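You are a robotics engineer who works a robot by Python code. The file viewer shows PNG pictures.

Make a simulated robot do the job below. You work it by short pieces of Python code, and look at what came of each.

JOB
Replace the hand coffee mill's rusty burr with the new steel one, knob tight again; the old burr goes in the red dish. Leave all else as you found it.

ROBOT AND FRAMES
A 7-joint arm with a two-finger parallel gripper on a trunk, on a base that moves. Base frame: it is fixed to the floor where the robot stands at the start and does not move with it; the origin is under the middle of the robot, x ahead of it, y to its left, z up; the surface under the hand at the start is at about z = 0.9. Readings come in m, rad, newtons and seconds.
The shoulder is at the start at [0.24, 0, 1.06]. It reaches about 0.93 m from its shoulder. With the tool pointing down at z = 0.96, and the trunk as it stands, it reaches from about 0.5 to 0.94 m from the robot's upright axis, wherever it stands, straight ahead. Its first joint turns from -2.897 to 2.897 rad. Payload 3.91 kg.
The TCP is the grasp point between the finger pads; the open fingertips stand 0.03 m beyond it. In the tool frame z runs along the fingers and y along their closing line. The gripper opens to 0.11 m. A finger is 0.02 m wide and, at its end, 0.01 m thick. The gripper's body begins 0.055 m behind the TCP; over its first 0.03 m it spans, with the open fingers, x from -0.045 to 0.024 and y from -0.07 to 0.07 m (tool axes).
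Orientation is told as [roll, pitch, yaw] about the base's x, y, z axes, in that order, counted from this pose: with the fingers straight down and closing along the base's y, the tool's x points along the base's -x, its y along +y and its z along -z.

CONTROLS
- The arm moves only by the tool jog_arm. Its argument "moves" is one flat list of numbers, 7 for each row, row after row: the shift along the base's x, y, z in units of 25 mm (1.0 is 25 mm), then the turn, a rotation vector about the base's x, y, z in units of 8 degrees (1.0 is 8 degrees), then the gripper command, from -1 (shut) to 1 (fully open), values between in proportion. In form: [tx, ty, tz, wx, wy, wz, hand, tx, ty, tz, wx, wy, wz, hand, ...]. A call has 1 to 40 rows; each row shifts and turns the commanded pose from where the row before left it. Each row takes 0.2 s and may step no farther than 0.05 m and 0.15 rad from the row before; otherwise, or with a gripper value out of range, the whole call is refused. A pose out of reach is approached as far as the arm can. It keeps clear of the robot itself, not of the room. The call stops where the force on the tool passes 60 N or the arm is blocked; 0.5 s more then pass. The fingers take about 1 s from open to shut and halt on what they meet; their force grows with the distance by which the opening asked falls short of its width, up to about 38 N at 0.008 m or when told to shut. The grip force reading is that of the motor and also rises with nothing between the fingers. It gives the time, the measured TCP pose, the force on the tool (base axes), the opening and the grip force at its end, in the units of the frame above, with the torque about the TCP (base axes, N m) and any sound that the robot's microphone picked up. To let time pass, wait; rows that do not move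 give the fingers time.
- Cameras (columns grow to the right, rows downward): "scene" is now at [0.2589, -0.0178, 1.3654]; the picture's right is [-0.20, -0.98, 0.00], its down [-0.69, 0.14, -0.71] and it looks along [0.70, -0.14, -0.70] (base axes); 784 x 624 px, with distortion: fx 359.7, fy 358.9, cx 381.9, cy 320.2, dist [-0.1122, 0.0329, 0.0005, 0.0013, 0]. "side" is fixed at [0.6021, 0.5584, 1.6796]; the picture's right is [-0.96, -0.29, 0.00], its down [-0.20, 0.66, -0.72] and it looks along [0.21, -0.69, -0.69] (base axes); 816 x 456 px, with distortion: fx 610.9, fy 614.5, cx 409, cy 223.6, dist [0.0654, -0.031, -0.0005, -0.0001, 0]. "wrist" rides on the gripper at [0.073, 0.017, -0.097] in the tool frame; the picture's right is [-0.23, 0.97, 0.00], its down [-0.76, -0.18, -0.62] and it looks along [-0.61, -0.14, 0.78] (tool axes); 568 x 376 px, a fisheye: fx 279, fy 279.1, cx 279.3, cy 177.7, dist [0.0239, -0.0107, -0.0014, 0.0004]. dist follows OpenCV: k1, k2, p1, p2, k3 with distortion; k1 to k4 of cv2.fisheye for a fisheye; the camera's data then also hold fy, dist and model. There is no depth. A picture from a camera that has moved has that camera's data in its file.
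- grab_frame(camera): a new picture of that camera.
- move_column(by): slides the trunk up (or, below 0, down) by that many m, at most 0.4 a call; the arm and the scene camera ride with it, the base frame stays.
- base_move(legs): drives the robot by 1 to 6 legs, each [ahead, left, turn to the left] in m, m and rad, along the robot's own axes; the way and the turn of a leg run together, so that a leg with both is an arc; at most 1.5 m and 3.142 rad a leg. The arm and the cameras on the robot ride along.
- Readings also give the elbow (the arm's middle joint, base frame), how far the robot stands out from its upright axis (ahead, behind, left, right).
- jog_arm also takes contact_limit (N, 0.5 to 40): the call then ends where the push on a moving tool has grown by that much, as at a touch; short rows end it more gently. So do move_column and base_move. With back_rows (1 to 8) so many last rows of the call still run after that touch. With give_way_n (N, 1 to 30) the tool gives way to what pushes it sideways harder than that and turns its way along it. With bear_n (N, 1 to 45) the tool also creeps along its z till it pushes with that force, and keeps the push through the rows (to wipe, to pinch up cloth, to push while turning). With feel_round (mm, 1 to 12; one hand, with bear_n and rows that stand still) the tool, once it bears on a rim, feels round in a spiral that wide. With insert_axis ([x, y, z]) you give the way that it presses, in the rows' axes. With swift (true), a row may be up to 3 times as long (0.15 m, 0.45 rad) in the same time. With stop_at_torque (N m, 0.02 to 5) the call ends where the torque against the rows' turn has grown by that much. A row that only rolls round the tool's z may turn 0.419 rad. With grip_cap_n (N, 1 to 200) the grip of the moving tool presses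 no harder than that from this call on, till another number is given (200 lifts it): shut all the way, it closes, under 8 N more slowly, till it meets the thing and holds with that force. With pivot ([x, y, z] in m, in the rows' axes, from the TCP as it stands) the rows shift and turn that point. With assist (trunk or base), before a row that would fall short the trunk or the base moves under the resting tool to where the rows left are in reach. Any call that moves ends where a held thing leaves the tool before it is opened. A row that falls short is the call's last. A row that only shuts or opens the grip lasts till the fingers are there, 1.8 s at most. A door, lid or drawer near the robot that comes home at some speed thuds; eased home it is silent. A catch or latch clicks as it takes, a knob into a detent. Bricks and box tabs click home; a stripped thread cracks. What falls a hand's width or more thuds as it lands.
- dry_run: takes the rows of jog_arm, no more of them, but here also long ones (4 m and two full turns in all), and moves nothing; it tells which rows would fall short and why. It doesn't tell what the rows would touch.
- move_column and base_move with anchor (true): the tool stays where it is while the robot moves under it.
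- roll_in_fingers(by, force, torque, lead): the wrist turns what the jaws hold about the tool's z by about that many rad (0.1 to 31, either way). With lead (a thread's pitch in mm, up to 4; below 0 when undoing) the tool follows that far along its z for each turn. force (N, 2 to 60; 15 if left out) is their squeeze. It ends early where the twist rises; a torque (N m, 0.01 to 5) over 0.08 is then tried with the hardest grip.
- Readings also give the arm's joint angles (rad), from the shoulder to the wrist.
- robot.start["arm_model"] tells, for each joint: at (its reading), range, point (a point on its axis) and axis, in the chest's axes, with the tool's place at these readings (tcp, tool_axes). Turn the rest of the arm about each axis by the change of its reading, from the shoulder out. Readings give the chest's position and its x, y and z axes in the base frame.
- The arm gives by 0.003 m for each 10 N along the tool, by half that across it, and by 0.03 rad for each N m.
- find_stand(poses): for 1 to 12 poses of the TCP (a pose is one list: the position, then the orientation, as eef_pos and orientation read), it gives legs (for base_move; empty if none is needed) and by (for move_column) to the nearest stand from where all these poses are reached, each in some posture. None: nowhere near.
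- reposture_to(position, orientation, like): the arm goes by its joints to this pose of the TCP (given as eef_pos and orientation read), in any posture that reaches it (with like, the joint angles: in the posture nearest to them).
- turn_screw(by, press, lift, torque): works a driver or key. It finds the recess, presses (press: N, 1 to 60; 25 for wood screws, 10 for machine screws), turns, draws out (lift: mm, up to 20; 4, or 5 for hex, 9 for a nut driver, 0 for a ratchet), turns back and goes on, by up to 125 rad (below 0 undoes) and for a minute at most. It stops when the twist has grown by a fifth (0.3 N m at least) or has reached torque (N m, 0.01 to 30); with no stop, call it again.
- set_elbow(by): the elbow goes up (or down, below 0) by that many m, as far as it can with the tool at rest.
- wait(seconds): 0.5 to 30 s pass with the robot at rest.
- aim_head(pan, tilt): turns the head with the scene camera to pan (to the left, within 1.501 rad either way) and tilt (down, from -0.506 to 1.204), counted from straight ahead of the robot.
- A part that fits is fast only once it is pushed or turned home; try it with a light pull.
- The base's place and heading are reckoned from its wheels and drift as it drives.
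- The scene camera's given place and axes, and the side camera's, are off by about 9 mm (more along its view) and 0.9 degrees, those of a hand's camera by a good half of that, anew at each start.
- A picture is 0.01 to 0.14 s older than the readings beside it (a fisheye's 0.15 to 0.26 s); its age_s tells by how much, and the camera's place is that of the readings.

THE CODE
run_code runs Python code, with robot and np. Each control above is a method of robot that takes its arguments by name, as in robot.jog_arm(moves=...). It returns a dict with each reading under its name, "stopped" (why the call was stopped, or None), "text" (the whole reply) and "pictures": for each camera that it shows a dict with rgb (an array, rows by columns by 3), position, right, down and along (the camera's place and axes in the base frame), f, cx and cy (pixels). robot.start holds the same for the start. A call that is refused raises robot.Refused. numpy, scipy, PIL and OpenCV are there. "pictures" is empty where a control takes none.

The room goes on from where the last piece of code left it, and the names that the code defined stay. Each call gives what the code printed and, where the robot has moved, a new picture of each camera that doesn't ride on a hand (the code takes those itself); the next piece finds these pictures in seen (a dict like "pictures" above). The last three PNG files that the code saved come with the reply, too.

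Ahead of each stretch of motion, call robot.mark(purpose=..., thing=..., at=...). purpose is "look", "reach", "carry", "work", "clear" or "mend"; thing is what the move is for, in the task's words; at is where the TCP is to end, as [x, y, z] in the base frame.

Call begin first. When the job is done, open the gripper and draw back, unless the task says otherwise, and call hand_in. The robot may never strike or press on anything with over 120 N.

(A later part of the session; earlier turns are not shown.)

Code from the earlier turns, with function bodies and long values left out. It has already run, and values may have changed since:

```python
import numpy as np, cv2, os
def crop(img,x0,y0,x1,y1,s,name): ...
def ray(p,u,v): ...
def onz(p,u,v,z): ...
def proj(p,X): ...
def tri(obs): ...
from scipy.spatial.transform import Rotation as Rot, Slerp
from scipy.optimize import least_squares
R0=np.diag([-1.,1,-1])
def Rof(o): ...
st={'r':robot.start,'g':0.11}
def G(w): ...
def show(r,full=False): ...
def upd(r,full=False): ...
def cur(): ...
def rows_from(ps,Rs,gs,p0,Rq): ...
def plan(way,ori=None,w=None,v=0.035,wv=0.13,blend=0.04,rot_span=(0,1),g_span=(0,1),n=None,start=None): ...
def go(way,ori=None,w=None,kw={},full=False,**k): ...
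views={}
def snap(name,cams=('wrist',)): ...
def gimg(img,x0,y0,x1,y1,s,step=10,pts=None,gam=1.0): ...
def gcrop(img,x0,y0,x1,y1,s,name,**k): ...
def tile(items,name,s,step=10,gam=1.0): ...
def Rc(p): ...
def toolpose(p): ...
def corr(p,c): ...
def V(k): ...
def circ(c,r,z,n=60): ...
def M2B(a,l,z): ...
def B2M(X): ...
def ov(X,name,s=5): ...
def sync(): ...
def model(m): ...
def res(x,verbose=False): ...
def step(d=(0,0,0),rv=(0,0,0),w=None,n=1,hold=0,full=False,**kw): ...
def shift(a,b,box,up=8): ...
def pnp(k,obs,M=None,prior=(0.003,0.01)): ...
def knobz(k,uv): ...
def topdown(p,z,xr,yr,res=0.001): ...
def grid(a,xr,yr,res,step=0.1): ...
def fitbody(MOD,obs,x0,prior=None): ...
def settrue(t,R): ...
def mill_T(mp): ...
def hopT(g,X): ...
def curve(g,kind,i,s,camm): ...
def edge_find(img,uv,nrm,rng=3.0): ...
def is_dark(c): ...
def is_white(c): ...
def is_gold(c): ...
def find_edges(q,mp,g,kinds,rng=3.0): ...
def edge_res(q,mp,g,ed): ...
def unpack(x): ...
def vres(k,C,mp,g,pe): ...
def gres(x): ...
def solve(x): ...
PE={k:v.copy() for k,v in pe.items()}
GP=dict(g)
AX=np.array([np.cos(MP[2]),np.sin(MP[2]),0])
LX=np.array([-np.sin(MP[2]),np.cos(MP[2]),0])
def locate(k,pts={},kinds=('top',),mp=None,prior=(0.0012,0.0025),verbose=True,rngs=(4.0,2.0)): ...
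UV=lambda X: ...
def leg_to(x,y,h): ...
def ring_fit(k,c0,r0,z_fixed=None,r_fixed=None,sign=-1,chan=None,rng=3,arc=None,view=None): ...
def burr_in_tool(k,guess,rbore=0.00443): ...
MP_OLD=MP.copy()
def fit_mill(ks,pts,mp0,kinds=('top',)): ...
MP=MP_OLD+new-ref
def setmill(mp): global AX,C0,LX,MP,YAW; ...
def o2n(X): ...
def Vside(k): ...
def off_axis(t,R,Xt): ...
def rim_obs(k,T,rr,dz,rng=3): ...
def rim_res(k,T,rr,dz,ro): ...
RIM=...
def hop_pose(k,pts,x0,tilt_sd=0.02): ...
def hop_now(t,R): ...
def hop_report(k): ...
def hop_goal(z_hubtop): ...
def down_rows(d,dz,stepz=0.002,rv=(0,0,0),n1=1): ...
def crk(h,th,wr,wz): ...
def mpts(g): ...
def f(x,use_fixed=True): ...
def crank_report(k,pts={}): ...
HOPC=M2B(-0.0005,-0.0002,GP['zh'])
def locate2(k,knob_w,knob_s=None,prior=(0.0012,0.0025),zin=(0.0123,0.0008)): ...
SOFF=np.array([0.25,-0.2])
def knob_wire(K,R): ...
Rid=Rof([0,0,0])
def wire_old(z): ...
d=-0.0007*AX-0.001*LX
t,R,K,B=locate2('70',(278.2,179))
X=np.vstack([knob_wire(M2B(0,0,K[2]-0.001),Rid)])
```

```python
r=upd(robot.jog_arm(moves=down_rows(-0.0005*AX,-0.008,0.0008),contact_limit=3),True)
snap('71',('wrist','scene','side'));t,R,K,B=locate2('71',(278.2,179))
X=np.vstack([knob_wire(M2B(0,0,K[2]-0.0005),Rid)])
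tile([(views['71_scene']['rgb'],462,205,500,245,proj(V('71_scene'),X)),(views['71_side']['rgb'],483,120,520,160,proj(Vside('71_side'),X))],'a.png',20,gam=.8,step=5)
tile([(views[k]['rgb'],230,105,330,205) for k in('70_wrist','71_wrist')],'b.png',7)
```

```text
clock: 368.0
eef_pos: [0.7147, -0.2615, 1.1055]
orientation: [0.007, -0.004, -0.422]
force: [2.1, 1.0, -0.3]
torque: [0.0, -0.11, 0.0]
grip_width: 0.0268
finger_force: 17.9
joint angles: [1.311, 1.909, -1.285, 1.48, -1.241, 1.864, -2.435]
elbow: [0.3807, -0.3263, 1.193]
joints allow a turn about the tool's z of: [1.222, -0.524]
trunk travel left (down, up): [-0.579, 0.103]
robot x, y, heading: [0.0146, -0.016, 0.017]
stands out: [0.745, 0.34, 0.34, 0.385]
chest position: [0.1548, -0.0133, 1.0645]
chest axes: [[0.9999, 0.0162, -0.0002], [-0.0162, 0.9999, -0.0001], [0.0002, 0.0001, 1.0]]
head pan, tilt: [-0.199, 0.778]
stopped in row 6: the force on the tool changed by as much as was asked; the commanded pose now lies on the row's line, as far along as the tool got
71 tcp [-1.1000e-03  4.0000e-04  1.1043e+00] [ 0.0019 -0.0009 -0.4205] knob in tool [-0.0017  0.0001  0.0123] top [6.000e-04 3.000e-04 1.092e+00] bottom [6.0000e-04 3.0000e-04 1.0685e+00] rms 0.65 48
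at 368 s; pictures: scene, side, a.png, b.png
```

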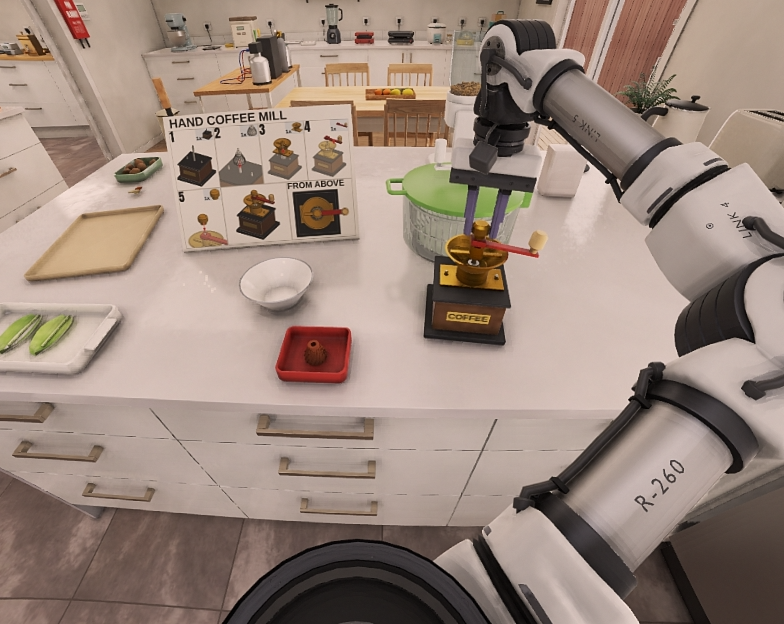

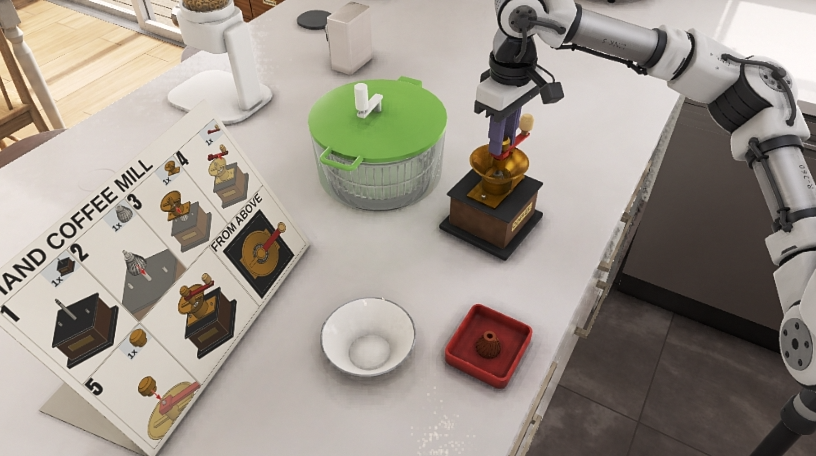

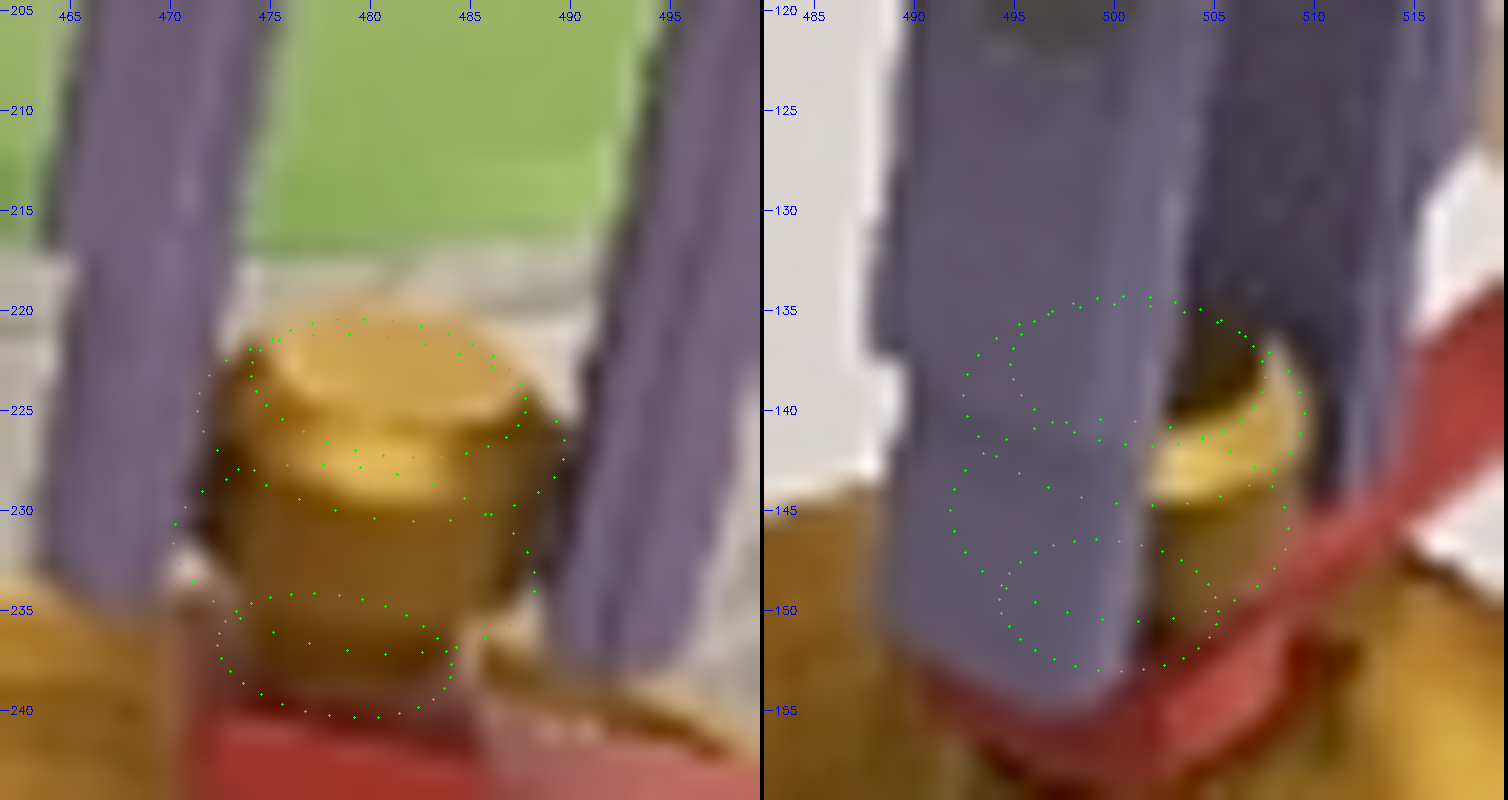

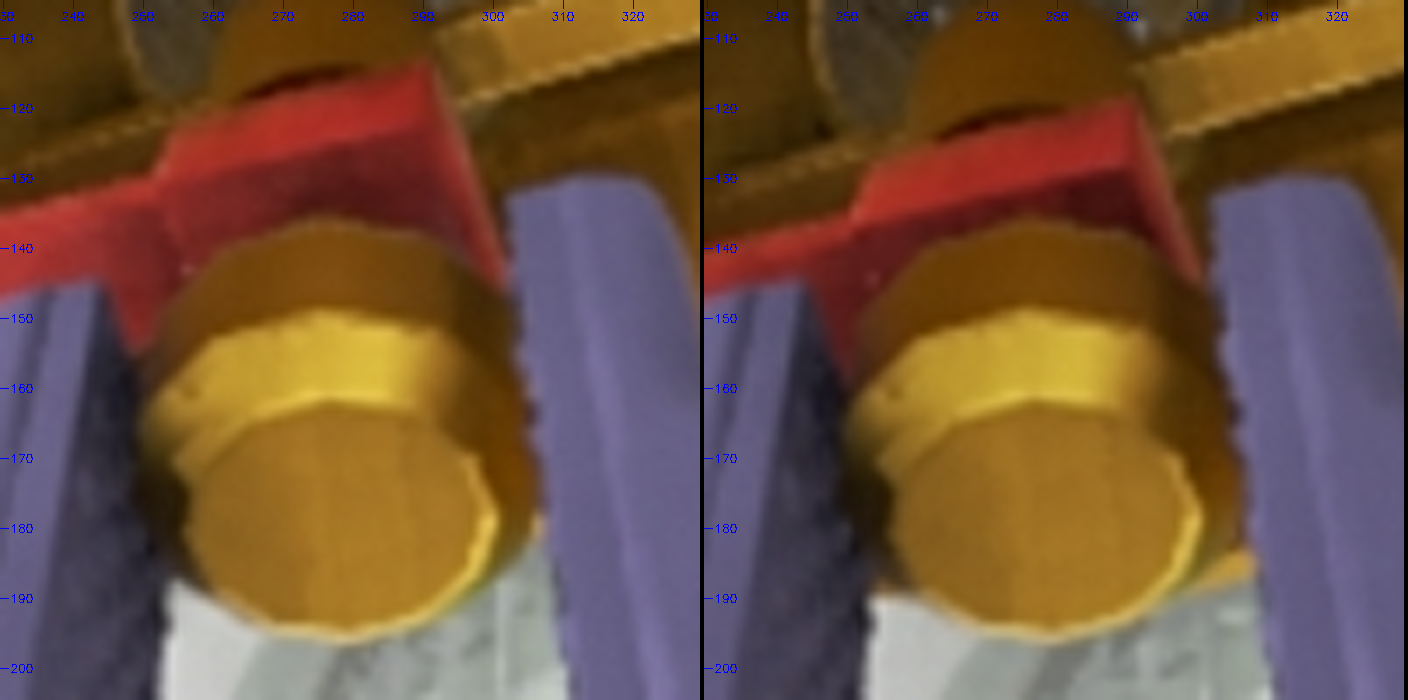

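```python
robot.mark(purpose='work',thing='knob (screw it tight)',at=[MP[0],MP[1],1.10])
R=Rof([0,0,-0.421]);piv=R@np.array([-0.0013,0,0.03])
rows=[0.0004/0.025,0.0002/0.025,-0.0008/0.025,0,0,0,-1]+[0,0,-0.00002/0.025,0,0,-0.14/np.radians(8),-1]*15
print(robot.dry_run(moves=rows)['text'])
r=upd(robot.jog_arm(moves=rows,pivot=[float(x) for x in piv],stop_at_torque=0.15),True)
snap('72',('wrist','scene','side'))
gcrop(views['72_wrist']['rgb'],160,0,400,240,4,'b.png')
tile([(views[k]['rgb'],470,115,535,185) for k in('71_side','72_side')],'a.png',9,gam=.7)
t,R=locate('72_wrist');print(shift(views['28_side']['rgb'],views['72_side']['rgb'],(440,205,545,262),16))
```

```text
every row is in reach
clock: 371.7
eef_pos: [0.7189, -0.2599, 1.1048]
orientation: [0.003, 0.004, -2.52]
force: [-0.2, 5.0, -5.2]
torque: [0.02, 0.0, 0.01]
grip_width: 0.0268
finger_force: 18.9
joint angles: [1.33, 2.016, -1.401, 1.475, -1.134, 1.761, -0.38]
elbow: [0.3727, -0.3135, 1.2248]
joints allow a turn about the tool's z of: [0.175, -2.618]
trunk travel left (down, up): [-0.579, 0.103]
robot x, y, heading: [0.0145, -0.016, 0.017]
stands out: [0.796, 0.34, 0.34, 0.376]
chest position: [0.1549, -0.0131, 1.0649]
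chest axes: [[0.9999, 0.0163, -0.0004], [-0.0163, 0.9999, -0.0002], [0.0004, 0.0002, 1.0]]
head pan, tilt: [-0.199, 0.778]
72_wrist true [ 0.7182 -0.2621  1.1042] [-2.4000e-03  4.8000e-03 -2.5089e+00] n 18 rms 0.19 in mill frame [1.1000e-03 3.0000e-04 1.1042e+00]
(array([0.0625, 0.    ]), 0.993)
at 372 s; pictures: scene, side, b.png, a.png
```

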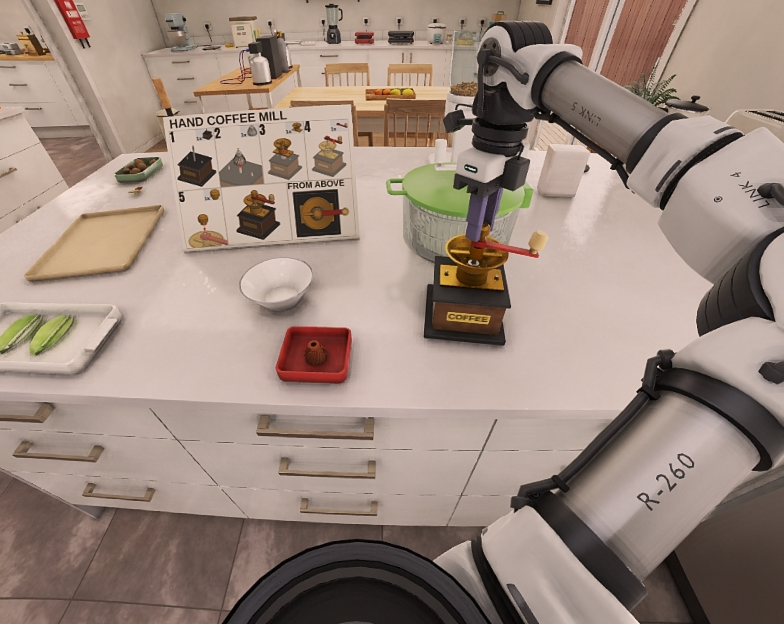

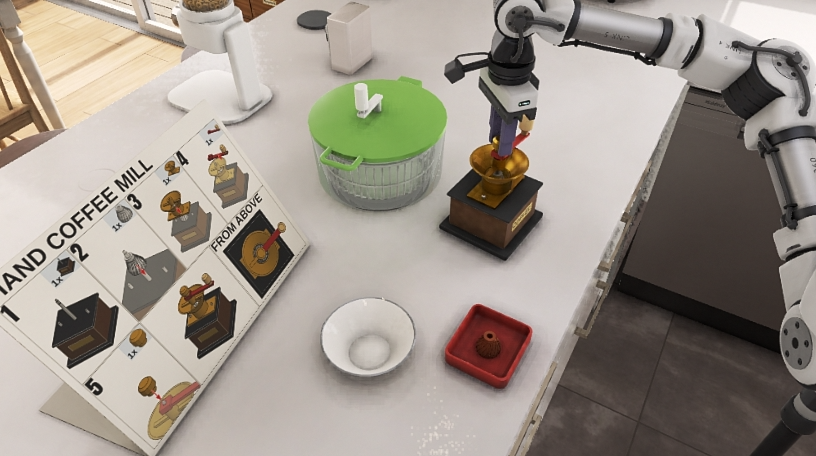

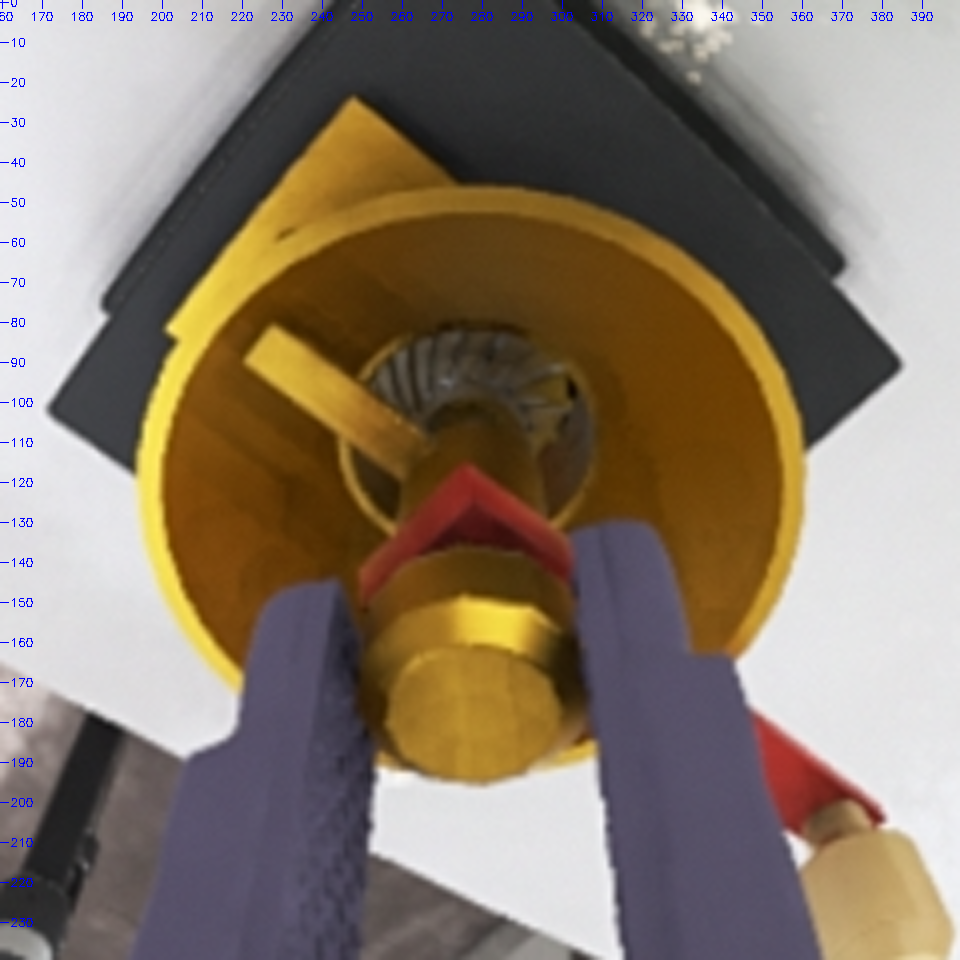

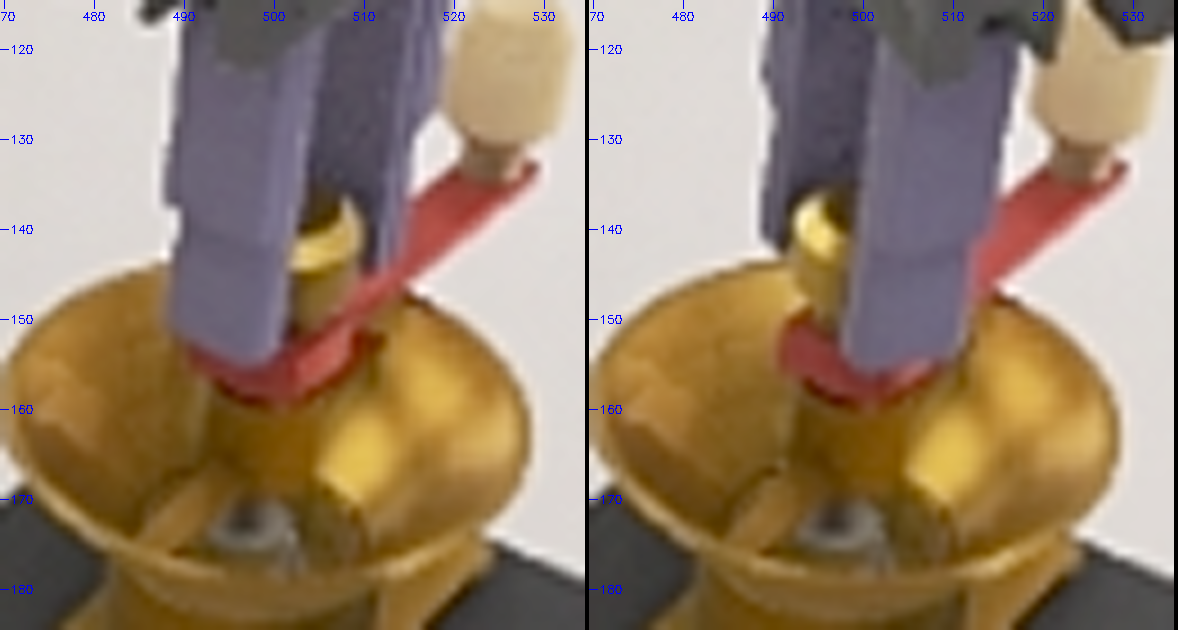

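```python
st['g']=0.037;g=G(0.037)
rows=[0,0,0,0,0,0,g]+[0,0,0,0,0,0.35/np.radians(8),g]*6
r=upd(robot.jog_arm(moves=rows));print(r['joint angles'])
snap('73',('wrist','scene','side'));t,R=locate('73_wrist')
gcrop(views['73_wrist']['rgb'],230,110,330,210,7,'b.png')
tile([(views[k]['rgb'],462,205,500,245) for k in('71_scene','73_scene')],'a.png',15,gam=.7)
```

```text
t 374.4 pos [0.7172, -0.2638, 1.1049] ori [0.006, -0.002, -0.418] F [-1.2, 0.1, 0.1] T [-0.02, 0.0, -0.02] w 0.0366 ff 0.1 stop None
[1.295, 1.874, -1.25, 1.473, -1.281, 1.899, -2.429]
73_wrist true [ 0.716  -0.2636  1.1053] [ 0.0142 -0.004  -0.4402] n 26 rms 0.34 in mill frame [-5.0000e-04 -1.8000e-03  1.1053e+00]
at 374 s; pictures: scene, side, b.png, a.png
```

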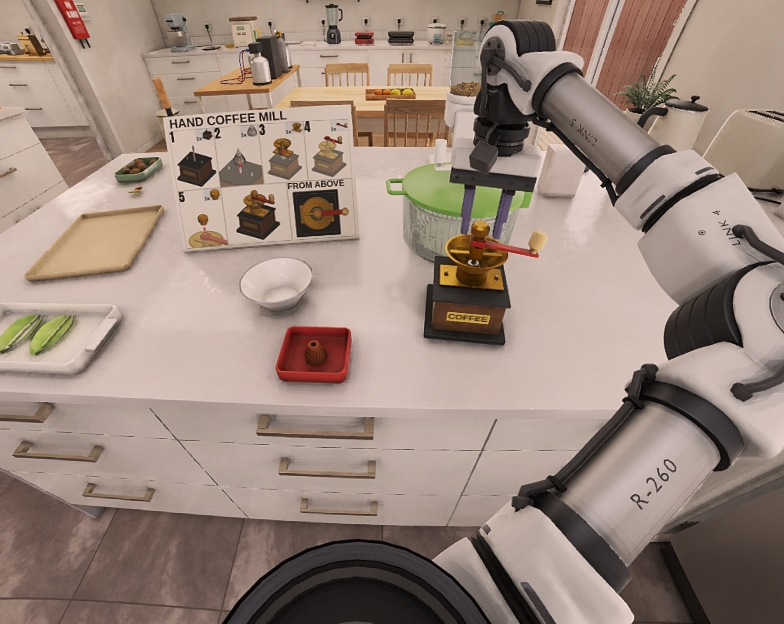

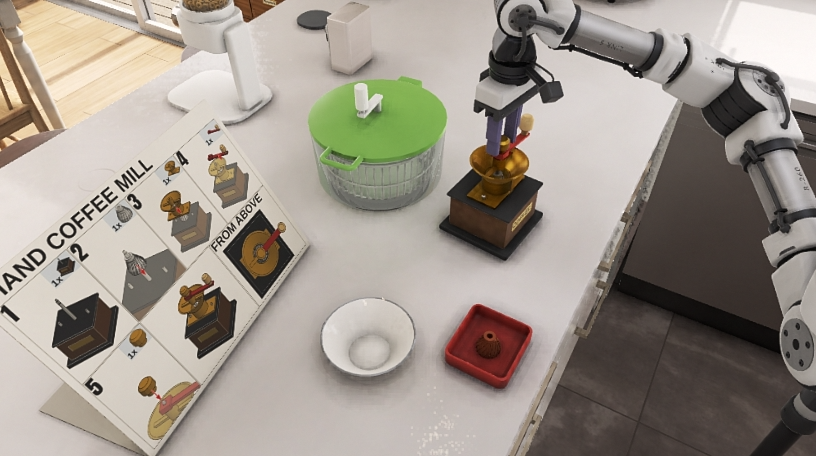

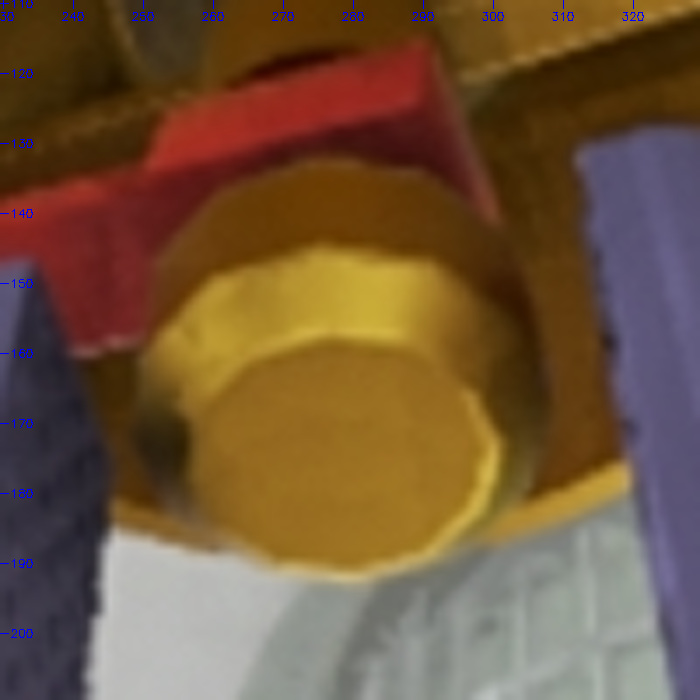

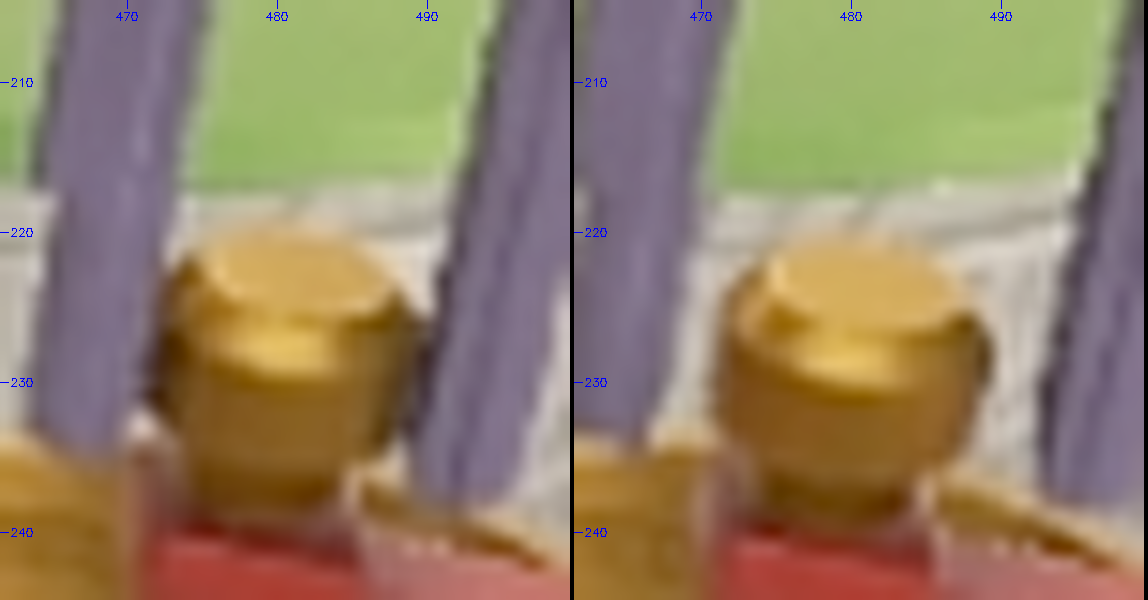

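```python
snap('74',('side','scene','wrist'))
print(shift(views['28_side']['rgb'],views['74_side']['rgb'],(440,205,545,262),16))
print(cur())
tile([(views[k]['rgb'],440,95,560,270) for k in('0_side','74_side')],'t.png',5)
from PIL import Image
Image.fromarray(views['74_wrist']['rgb']).save('w.png')
```

```text
(array([0.0625, 0.    ]), 0.992)
(array([ 0.7172, -0.2638,  1.1049]), array([ 0.006, -0.002, -0.418]))
at 374 s; pictures: t.png, w.png
```

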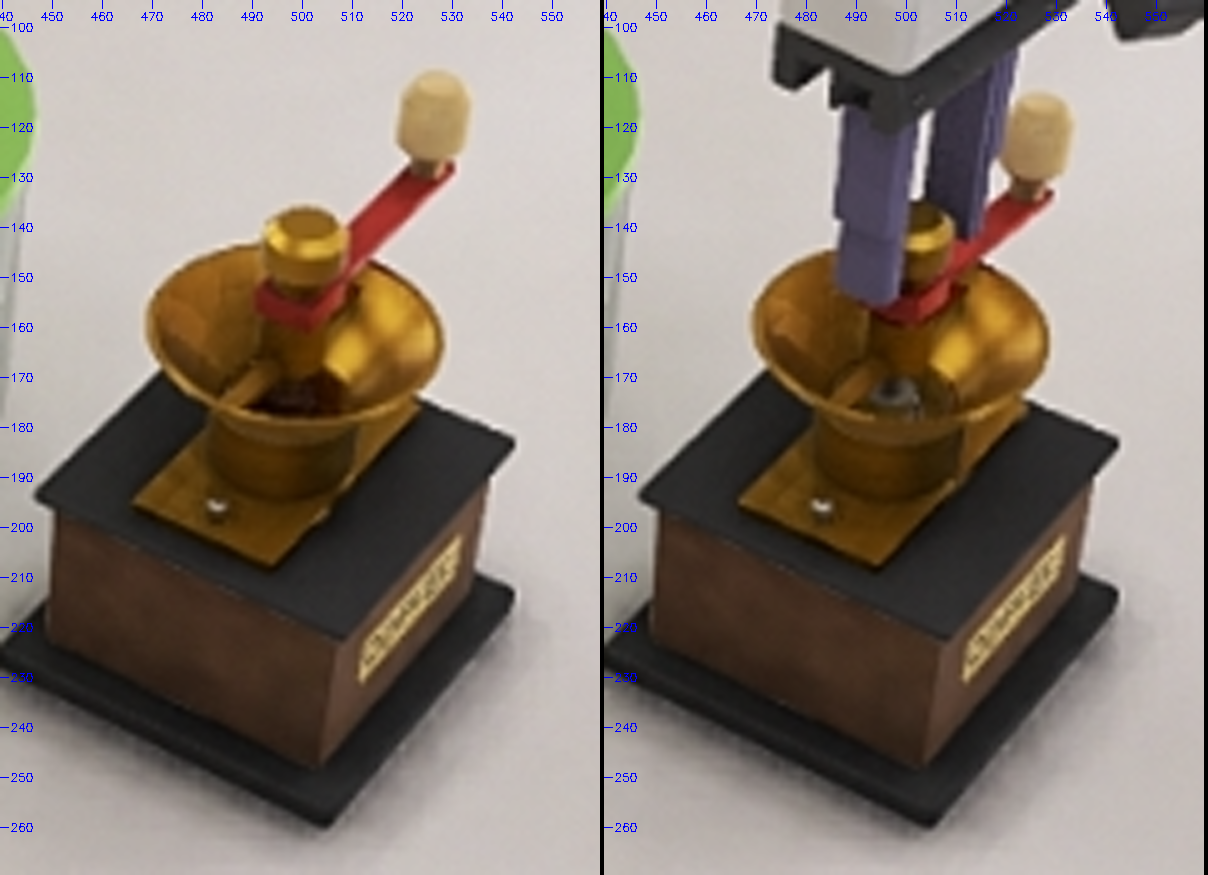

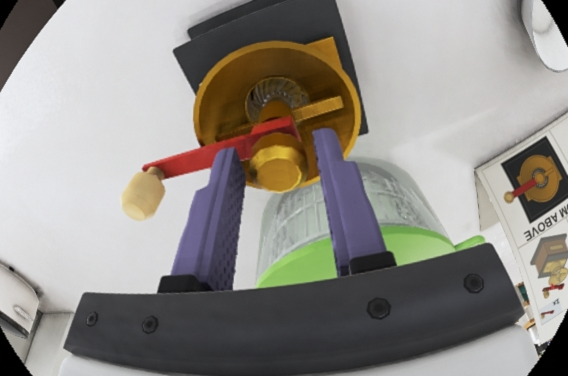

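```python
robot.mark(purpose='work',thing='knob (screw it tight)',at=[0.717,-0.2635,1.102])
r=robot.roll_in_fingers(by=24,force=15,lead=0.8,torque=0.25)
upd(r,True)
st['g']=0.042
snap('75',('side','scene','wrist'))
print(shift(views['28_side']['rgb'],views['75_side']['rgb'],(440,205,545,262),16))
tile([(views[k]['rgb'],440,95,560,270) for k in('0_side','75_side')],'t.png',5)
Image.fromarray(views['75_wrist']['rgb']).save('w.png')
```

```text
clock: 435.3
eef_pos: [0.7173, -0.2634, 1.1049]
orientation: [0.016, 0.003, -1.829]
force: [-0.9, 0.4, 0.1]
mean force: [0.12, -0.14, 0.05]
torque: [-0.02, -0.03, -0.01]
grip_width: 0.0422
finger_force: 0.1
joint angles: [1.293, 1.857, -1.227, 1.482, -1.304, 1.911, -1.011]
elbow: [0.3847, -0.3301, 1.1747]
trunk travel left (down, up): [-0.578, 0.104]
robot x, y, heading: [0.0146, -0.016, 0.017]
stands out: [0.758, 0.34, 0.34, 0.386]
chest position: [0.1539, -0.0134, 1.0638]
chest axes: [[0.9999, 0.0162, 0.0], [-0.0162, 0.9999, 0.0], [0.0, 0.0, 1.0]]
head pan, tilt: [-0.199, 0.778]
fingers rolled: 8.727
strokes: 8
(array([0.0625, 0.    ]), 0.993)
at 435 s; pictures: scene, side, t.png, w.png
```

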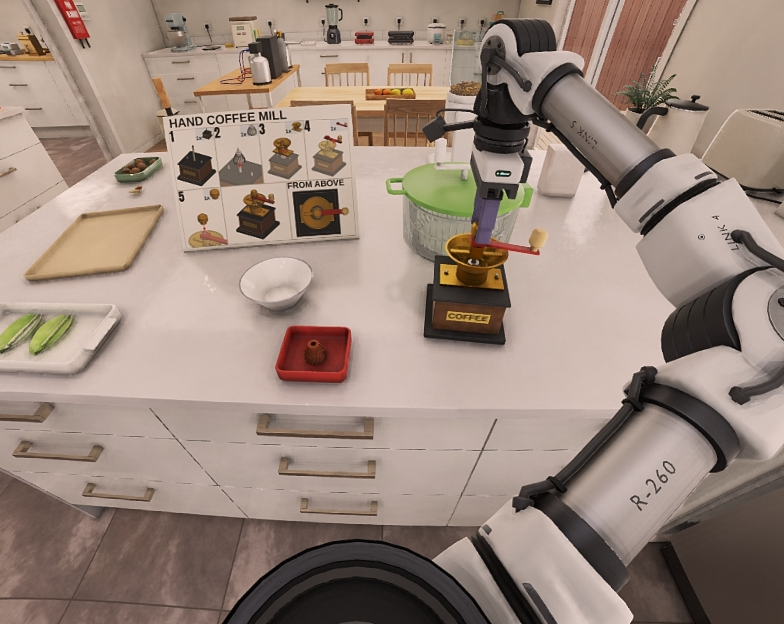

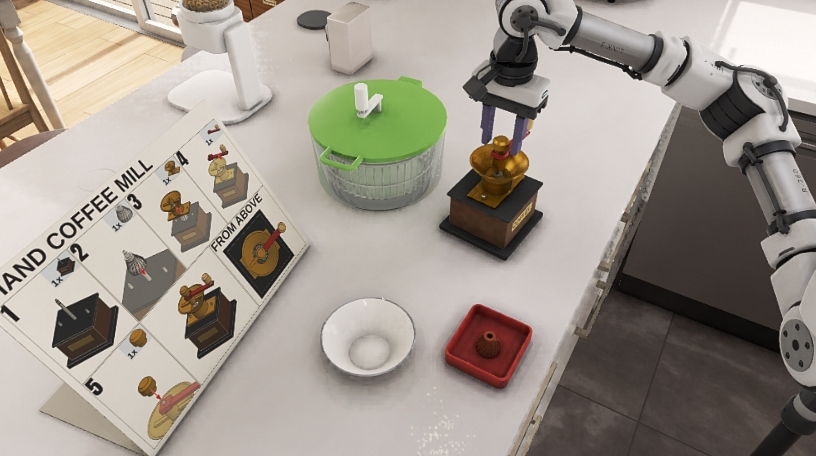

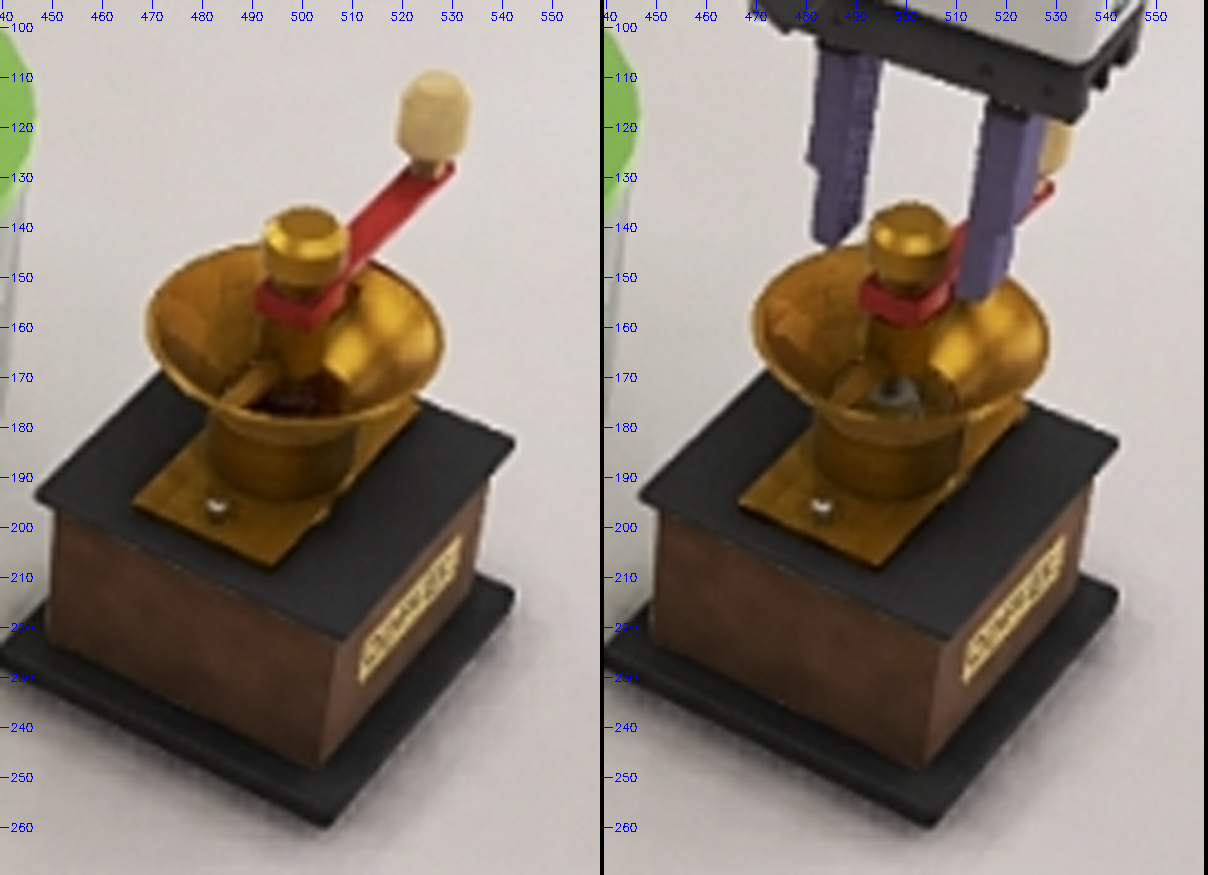

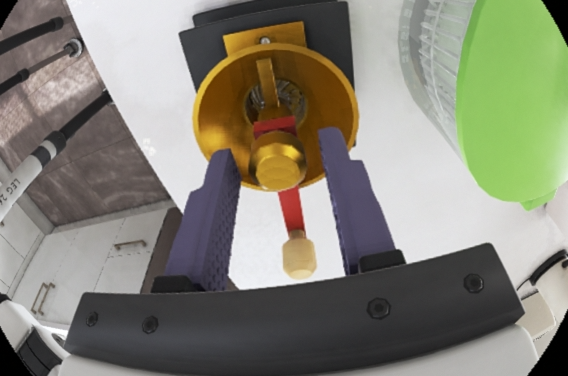

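```python
print(r['text']); print(r['stopped'])
print(sorted(views.keys(), key=lambda k:(int(''.join(c for c in k.split('_')[0] if c.isdigit()) or 0),k))[-30:])
ks=['0_side']+[k for k in ('70_side','71_side','72_side','73_side','74_side','75_side') if k in views]
tile([(views[k]['rgb'],485,125,520,168) for k in ks],'t.png',8)
ks=[k for k in ('71_wrist','72_wrist','73_wrist','74_wrist','75_wrist') if k in views]
tile([(views[k]['rgb'],235,110,325,205) for k in ks],'t2.png',4)
```

```text
clock: 435.3
eef_pos: [0.7173, -0.2634, 1.1049]
orientation: [0.016, 0.003, -1.829]
force: [-0.9, 0.4, 0.1]
mean force: [0.12, -0.14, 0.05]
torque: [-0.02, -0.03, -0.01]
grip_width: 0.0422
finger_force: 0.1
joint angles: [1.293, 1.857, -1.227, 1.482, -1.304, 1.911, -1.011]
elbow: [0.3847, -0.3301, 1.1747]
trunk travel left (down, up): [-0.578, 0.104]
robot x, y, heading: [0.0146, -0.016, 0.017]
stands out: [0.758, 0.34, 0.34, 0.386]
chest position: [0.1539, -0.0134, 1.0638]
chest axes: [[0.9999, 0.0162, 0.0], [-0.0162, 0.9999, 0.0], [0.0, 0.0, 1.0]]
head pan, tilt: [-0.199, 0.778]
fingers rolled: 8.727
strokes: 8
None
['64_wrist', '65_scene', '65_side', '65_wrist', '66_scene', '66_side', '66_wrist', '67_wrist', '68_wrist', '69_scene', '69_side', '69_wrist', '70_scene', '70_side', '70_wrist', '71_scene', '71_side', '71_wrist', '72_scene', '72_side', '72_wrist', '73_scene', '73_side', '73_wrist', '74_scene', '74_side', '74_wrist', '75_scene', '75_side', '75_wrist']
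at 435 s; pictures: t.png, t2.png
```

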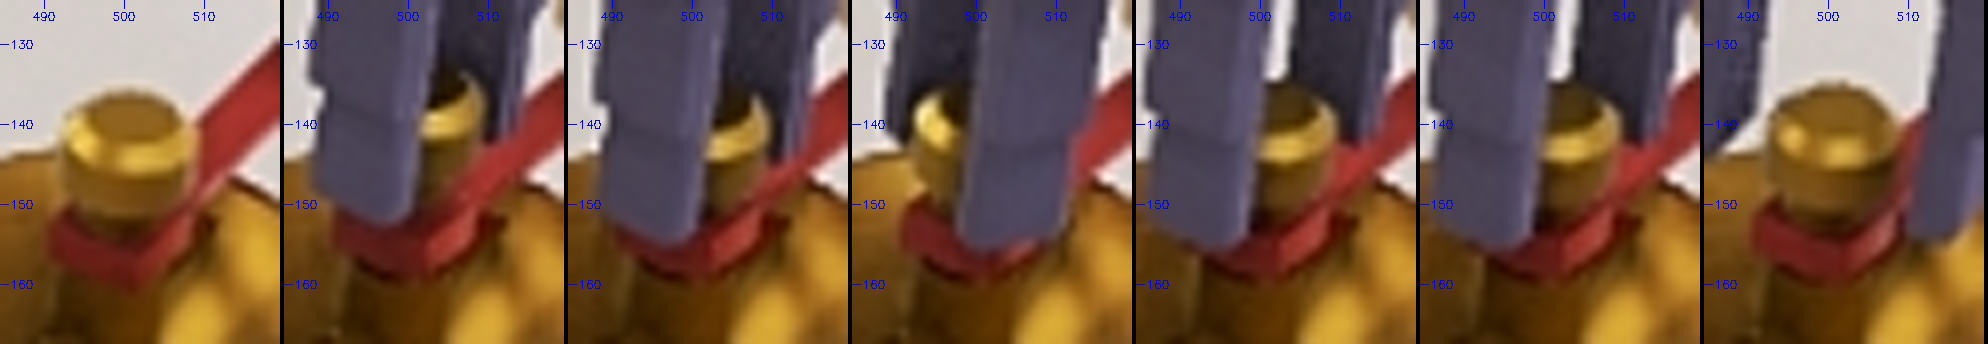

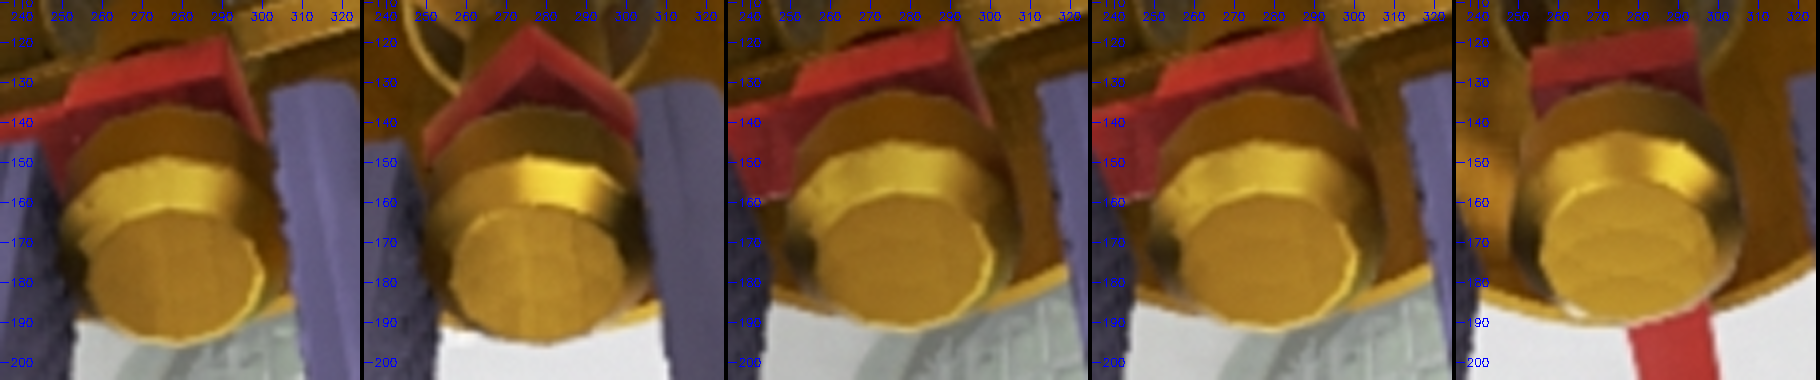

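```python
def edge_top(img,x,y0,y1):
    c=img[y0:y1,x].astype(float); b=c[:,2]
    hi=b[:2].mean(); lo=b[-2:].mean()
    return y0+np.sum(np.clip((b-lo)/(hi-lo),0,1))-0.5
for k in ('0_side','74_side','75_side'):
    im=views[k]['rgb']
    print(k,[round(edge_top(im,x,131,140),2) for x in range(497,506)])
# px per mm vertical
v=Vside('75_side') if 'Vside' in globals() else None
try:
    print(proj(v,np.array([[0.7171,-0.2621,1.0886],[0.7171,-0.2621,1.0986]])))
except Exception as e: print(e)
```

```text
0_side [np.float64(136.66), np.float64(136.15), np.float64(136.1), np.float64(135.98), np.float64(135.91), np.float64(136.13), np.float64(136.21), np.float64(136.53), np.float64(136.99)]
74_side [np.float64(133.67), np.float64(134.0), np.float64(134.0), np.float64(136.04), np.float64(134.86), np.float64(134.64), np.float64(134.09), np.float64(134.63), np.float64(135.59)]
75_side [np.float64(136.01), np.float64(135.49), np.float64(135.12), np.float64(135.07), np.float64(135.1), np.float64(135.01), np.float64(135.4), np.float64(135.57), np.float64(136.0)]
[[501.00881359 139.48742055]
 [501.63546307 134.40120344]]
at 435 s; pictures: none, as the robot has not moved
```

```python
robot.mark(purpose='work',thing='knob (screw it tight)',at=[0.717,-0.2635,1.103])
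r=robot.roll_in_fingers(by=20,force=15,lead=0.8,torque=0.25)
upd(r,True); print(r['stopped'])
st['g']=0.042
snap('76',('side','scene','wrist'))
print(shift(views['28_side']['rgb'],views['76_side']['rgb'],(440,205,545,262),16))
print([round(float(edge_top(views['76_side']['rgb'],x,131,140)),2) for x in range(497,506)])
tile([(views[k]['rgb'],440,95,560,270) for k in('0_side','76_side')],'t.png',5)
Image.fromarray(views['76_wrist']['rgb']).save('w.png')
```

```text
clock: 497.0
eef_pos: [0.7172, -0.2607, 1.103]
orientation: [0.003, 0.024, 2.7]
force: [-0.4, 1.0, -0.2]
mean force: [-0.08, -0.03, -0.17]
torque: [0.03, -0.02, 0.03]
grip_width: 0.0422
finger_force: 0.0
joint angles: [1.337, 2.0, -1.375, 1.494, -1.168, 1.766, 0.698]
elbow: [0.3675, -0.3164, 1.2165]
trunk travel left (down, up): [-0.578, 0.105]
robot x, y, heading: [0.0146, -0.016, 0.017]
stands out: [0.781, 0.34, 0.34, 0.379]
chest position: [0.1539, -0.0134, 1.0639]
chest axes: [[0.9999, 0.0162, 0.0], [-0.0162, 0.9999, 0.0], [0.0, 0.0, 1.0]]
head pan, tilt: [-0.199, 0.778]
fingers rolled: 14.312
strokes: 7
None
(array([0.0625, 0.    ]), 0.993)
[133.7, 132.67, 136.6, 136.2, 135.92, 136.16, 136.1, 134.8, 134.39]
at 497 s; pictures: scene, side, t.png, w.png
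```

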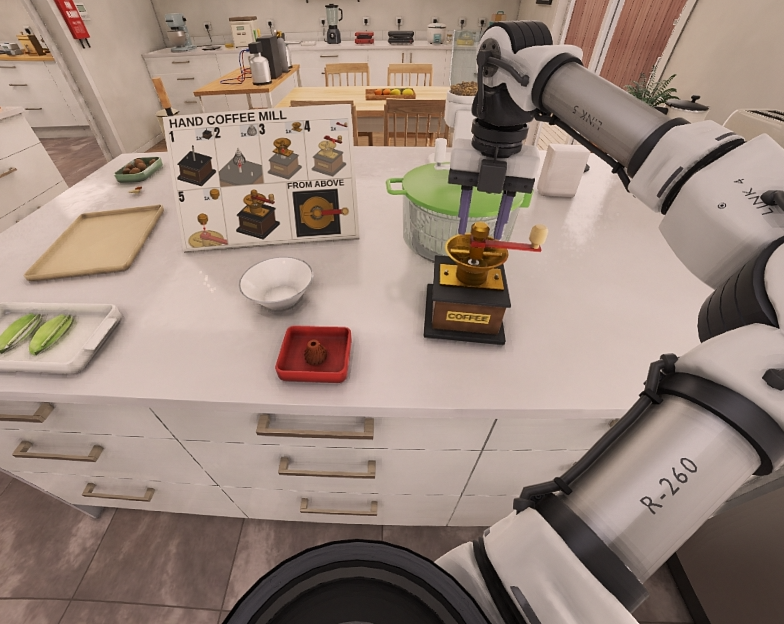

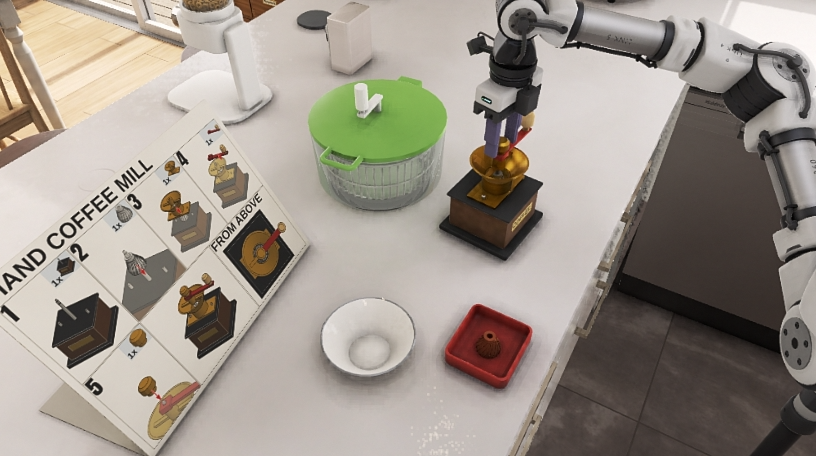

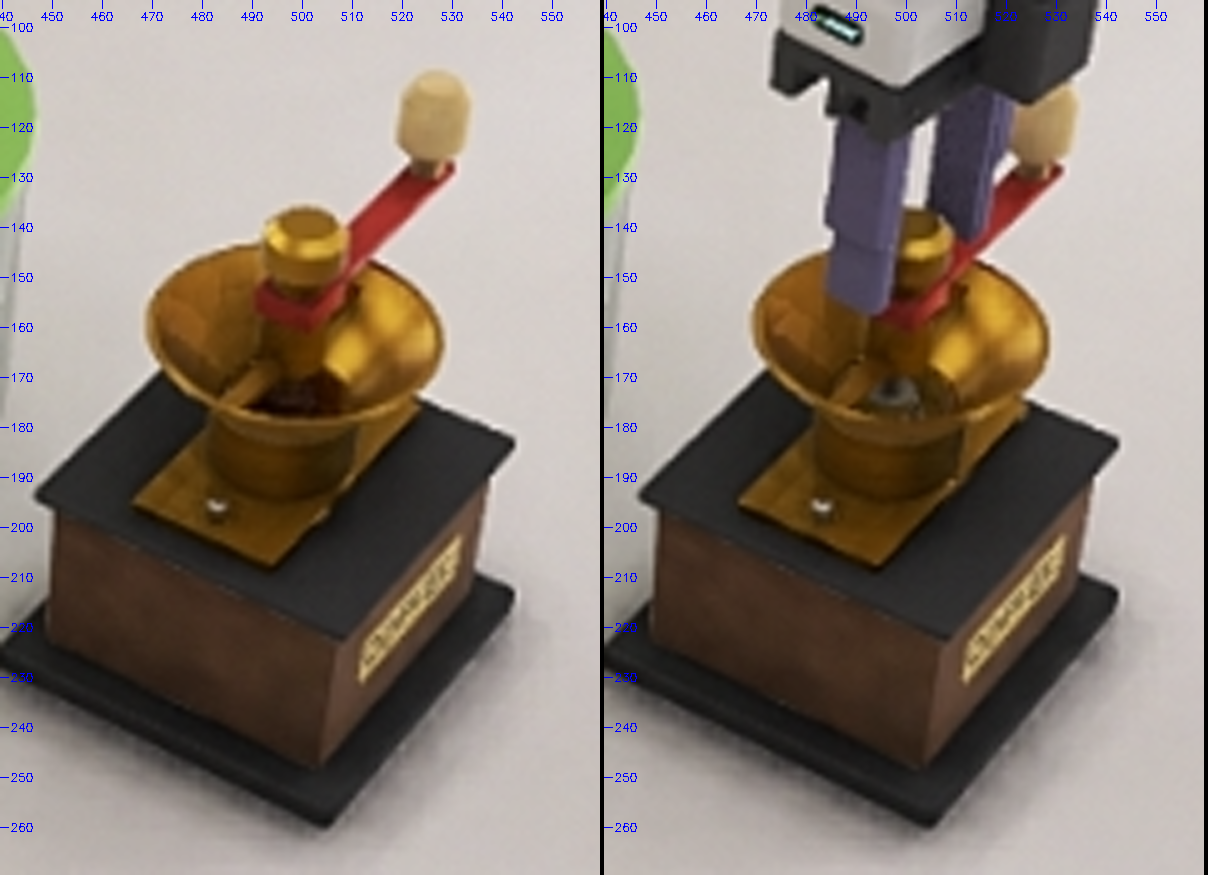

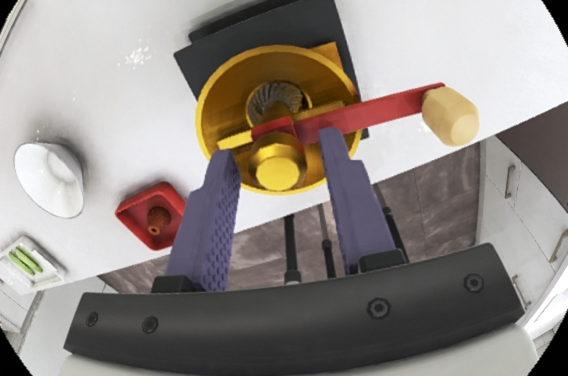

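```python
robot.mark(purpose='work',thing='knob (screw it tight)',at=[0.7172,-0.2612,1.1028])
r=step(w=0.0,grip_cap_n=25)
r=step(rv=(0,0,-1.8),d=(0,0,-0.0002),n=18,stop_at_torque=0.07,full=True)
snap('77',('side','scene','wrist'))
print(shift(views['28_side']['rgb'],views['77_side']['rgb'],(440,205,545,262),16))
tile([(views[k]['rgb'],440,95,560,270) for k in('0_side','77_side')],'t.png',5)
Image.fromarray(views['77_wrist']['rgb']).save('w.png')
```

```text
t 498.2 pos [0.7172, -0.2607, 1.103] ori [0.003, 0.024, 2.7] F [0.1, 0.3, 0.6] T [-0.04, 0.0, -0.01] w 0.0267 ff 21.3 stop None
clock: 499.1
eef_pos: [0.7172, -0.2607, 1.103]
orientation: [0.005, 0.023, 2.614]
force: [-0.1, -1.8, -0.4]
torque: [0.04, -0.01, -0.03]
grip_width: 0.0267
finger_force: 20.7
joint angles: [1.339, 2.011, -1.386, 1.494, -1.159, 1.758, 0.782]
elbow: [0.3677, -0.3163, 1.2198]
joints allow a turn about the tool's z of: [0.175, -3.84]
trunk travel left (down, up): [-0.578, 0.104]
robot x, y, heading: [0.0146, -0.016, 0.017]
stands out: [0.776, 0.34, 0.34, 0.378]
chest position: [0.1539, -0.0136, 1.0639]
chest axes: [[0.9999, 0.0163, 0.0], [-0.0163, 0.9999, 0.0002], [0.0, -0.0002, 1.0]]
head pan, tilt: [-0.199, 0.778]
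stopped in row 3: the torque grew by the amount asked; the commanded pose is now the measured one
(array([0.0625, 0.    ]), 0.992)
at 499 s; pictures: scene, side, t.png, w.png
```

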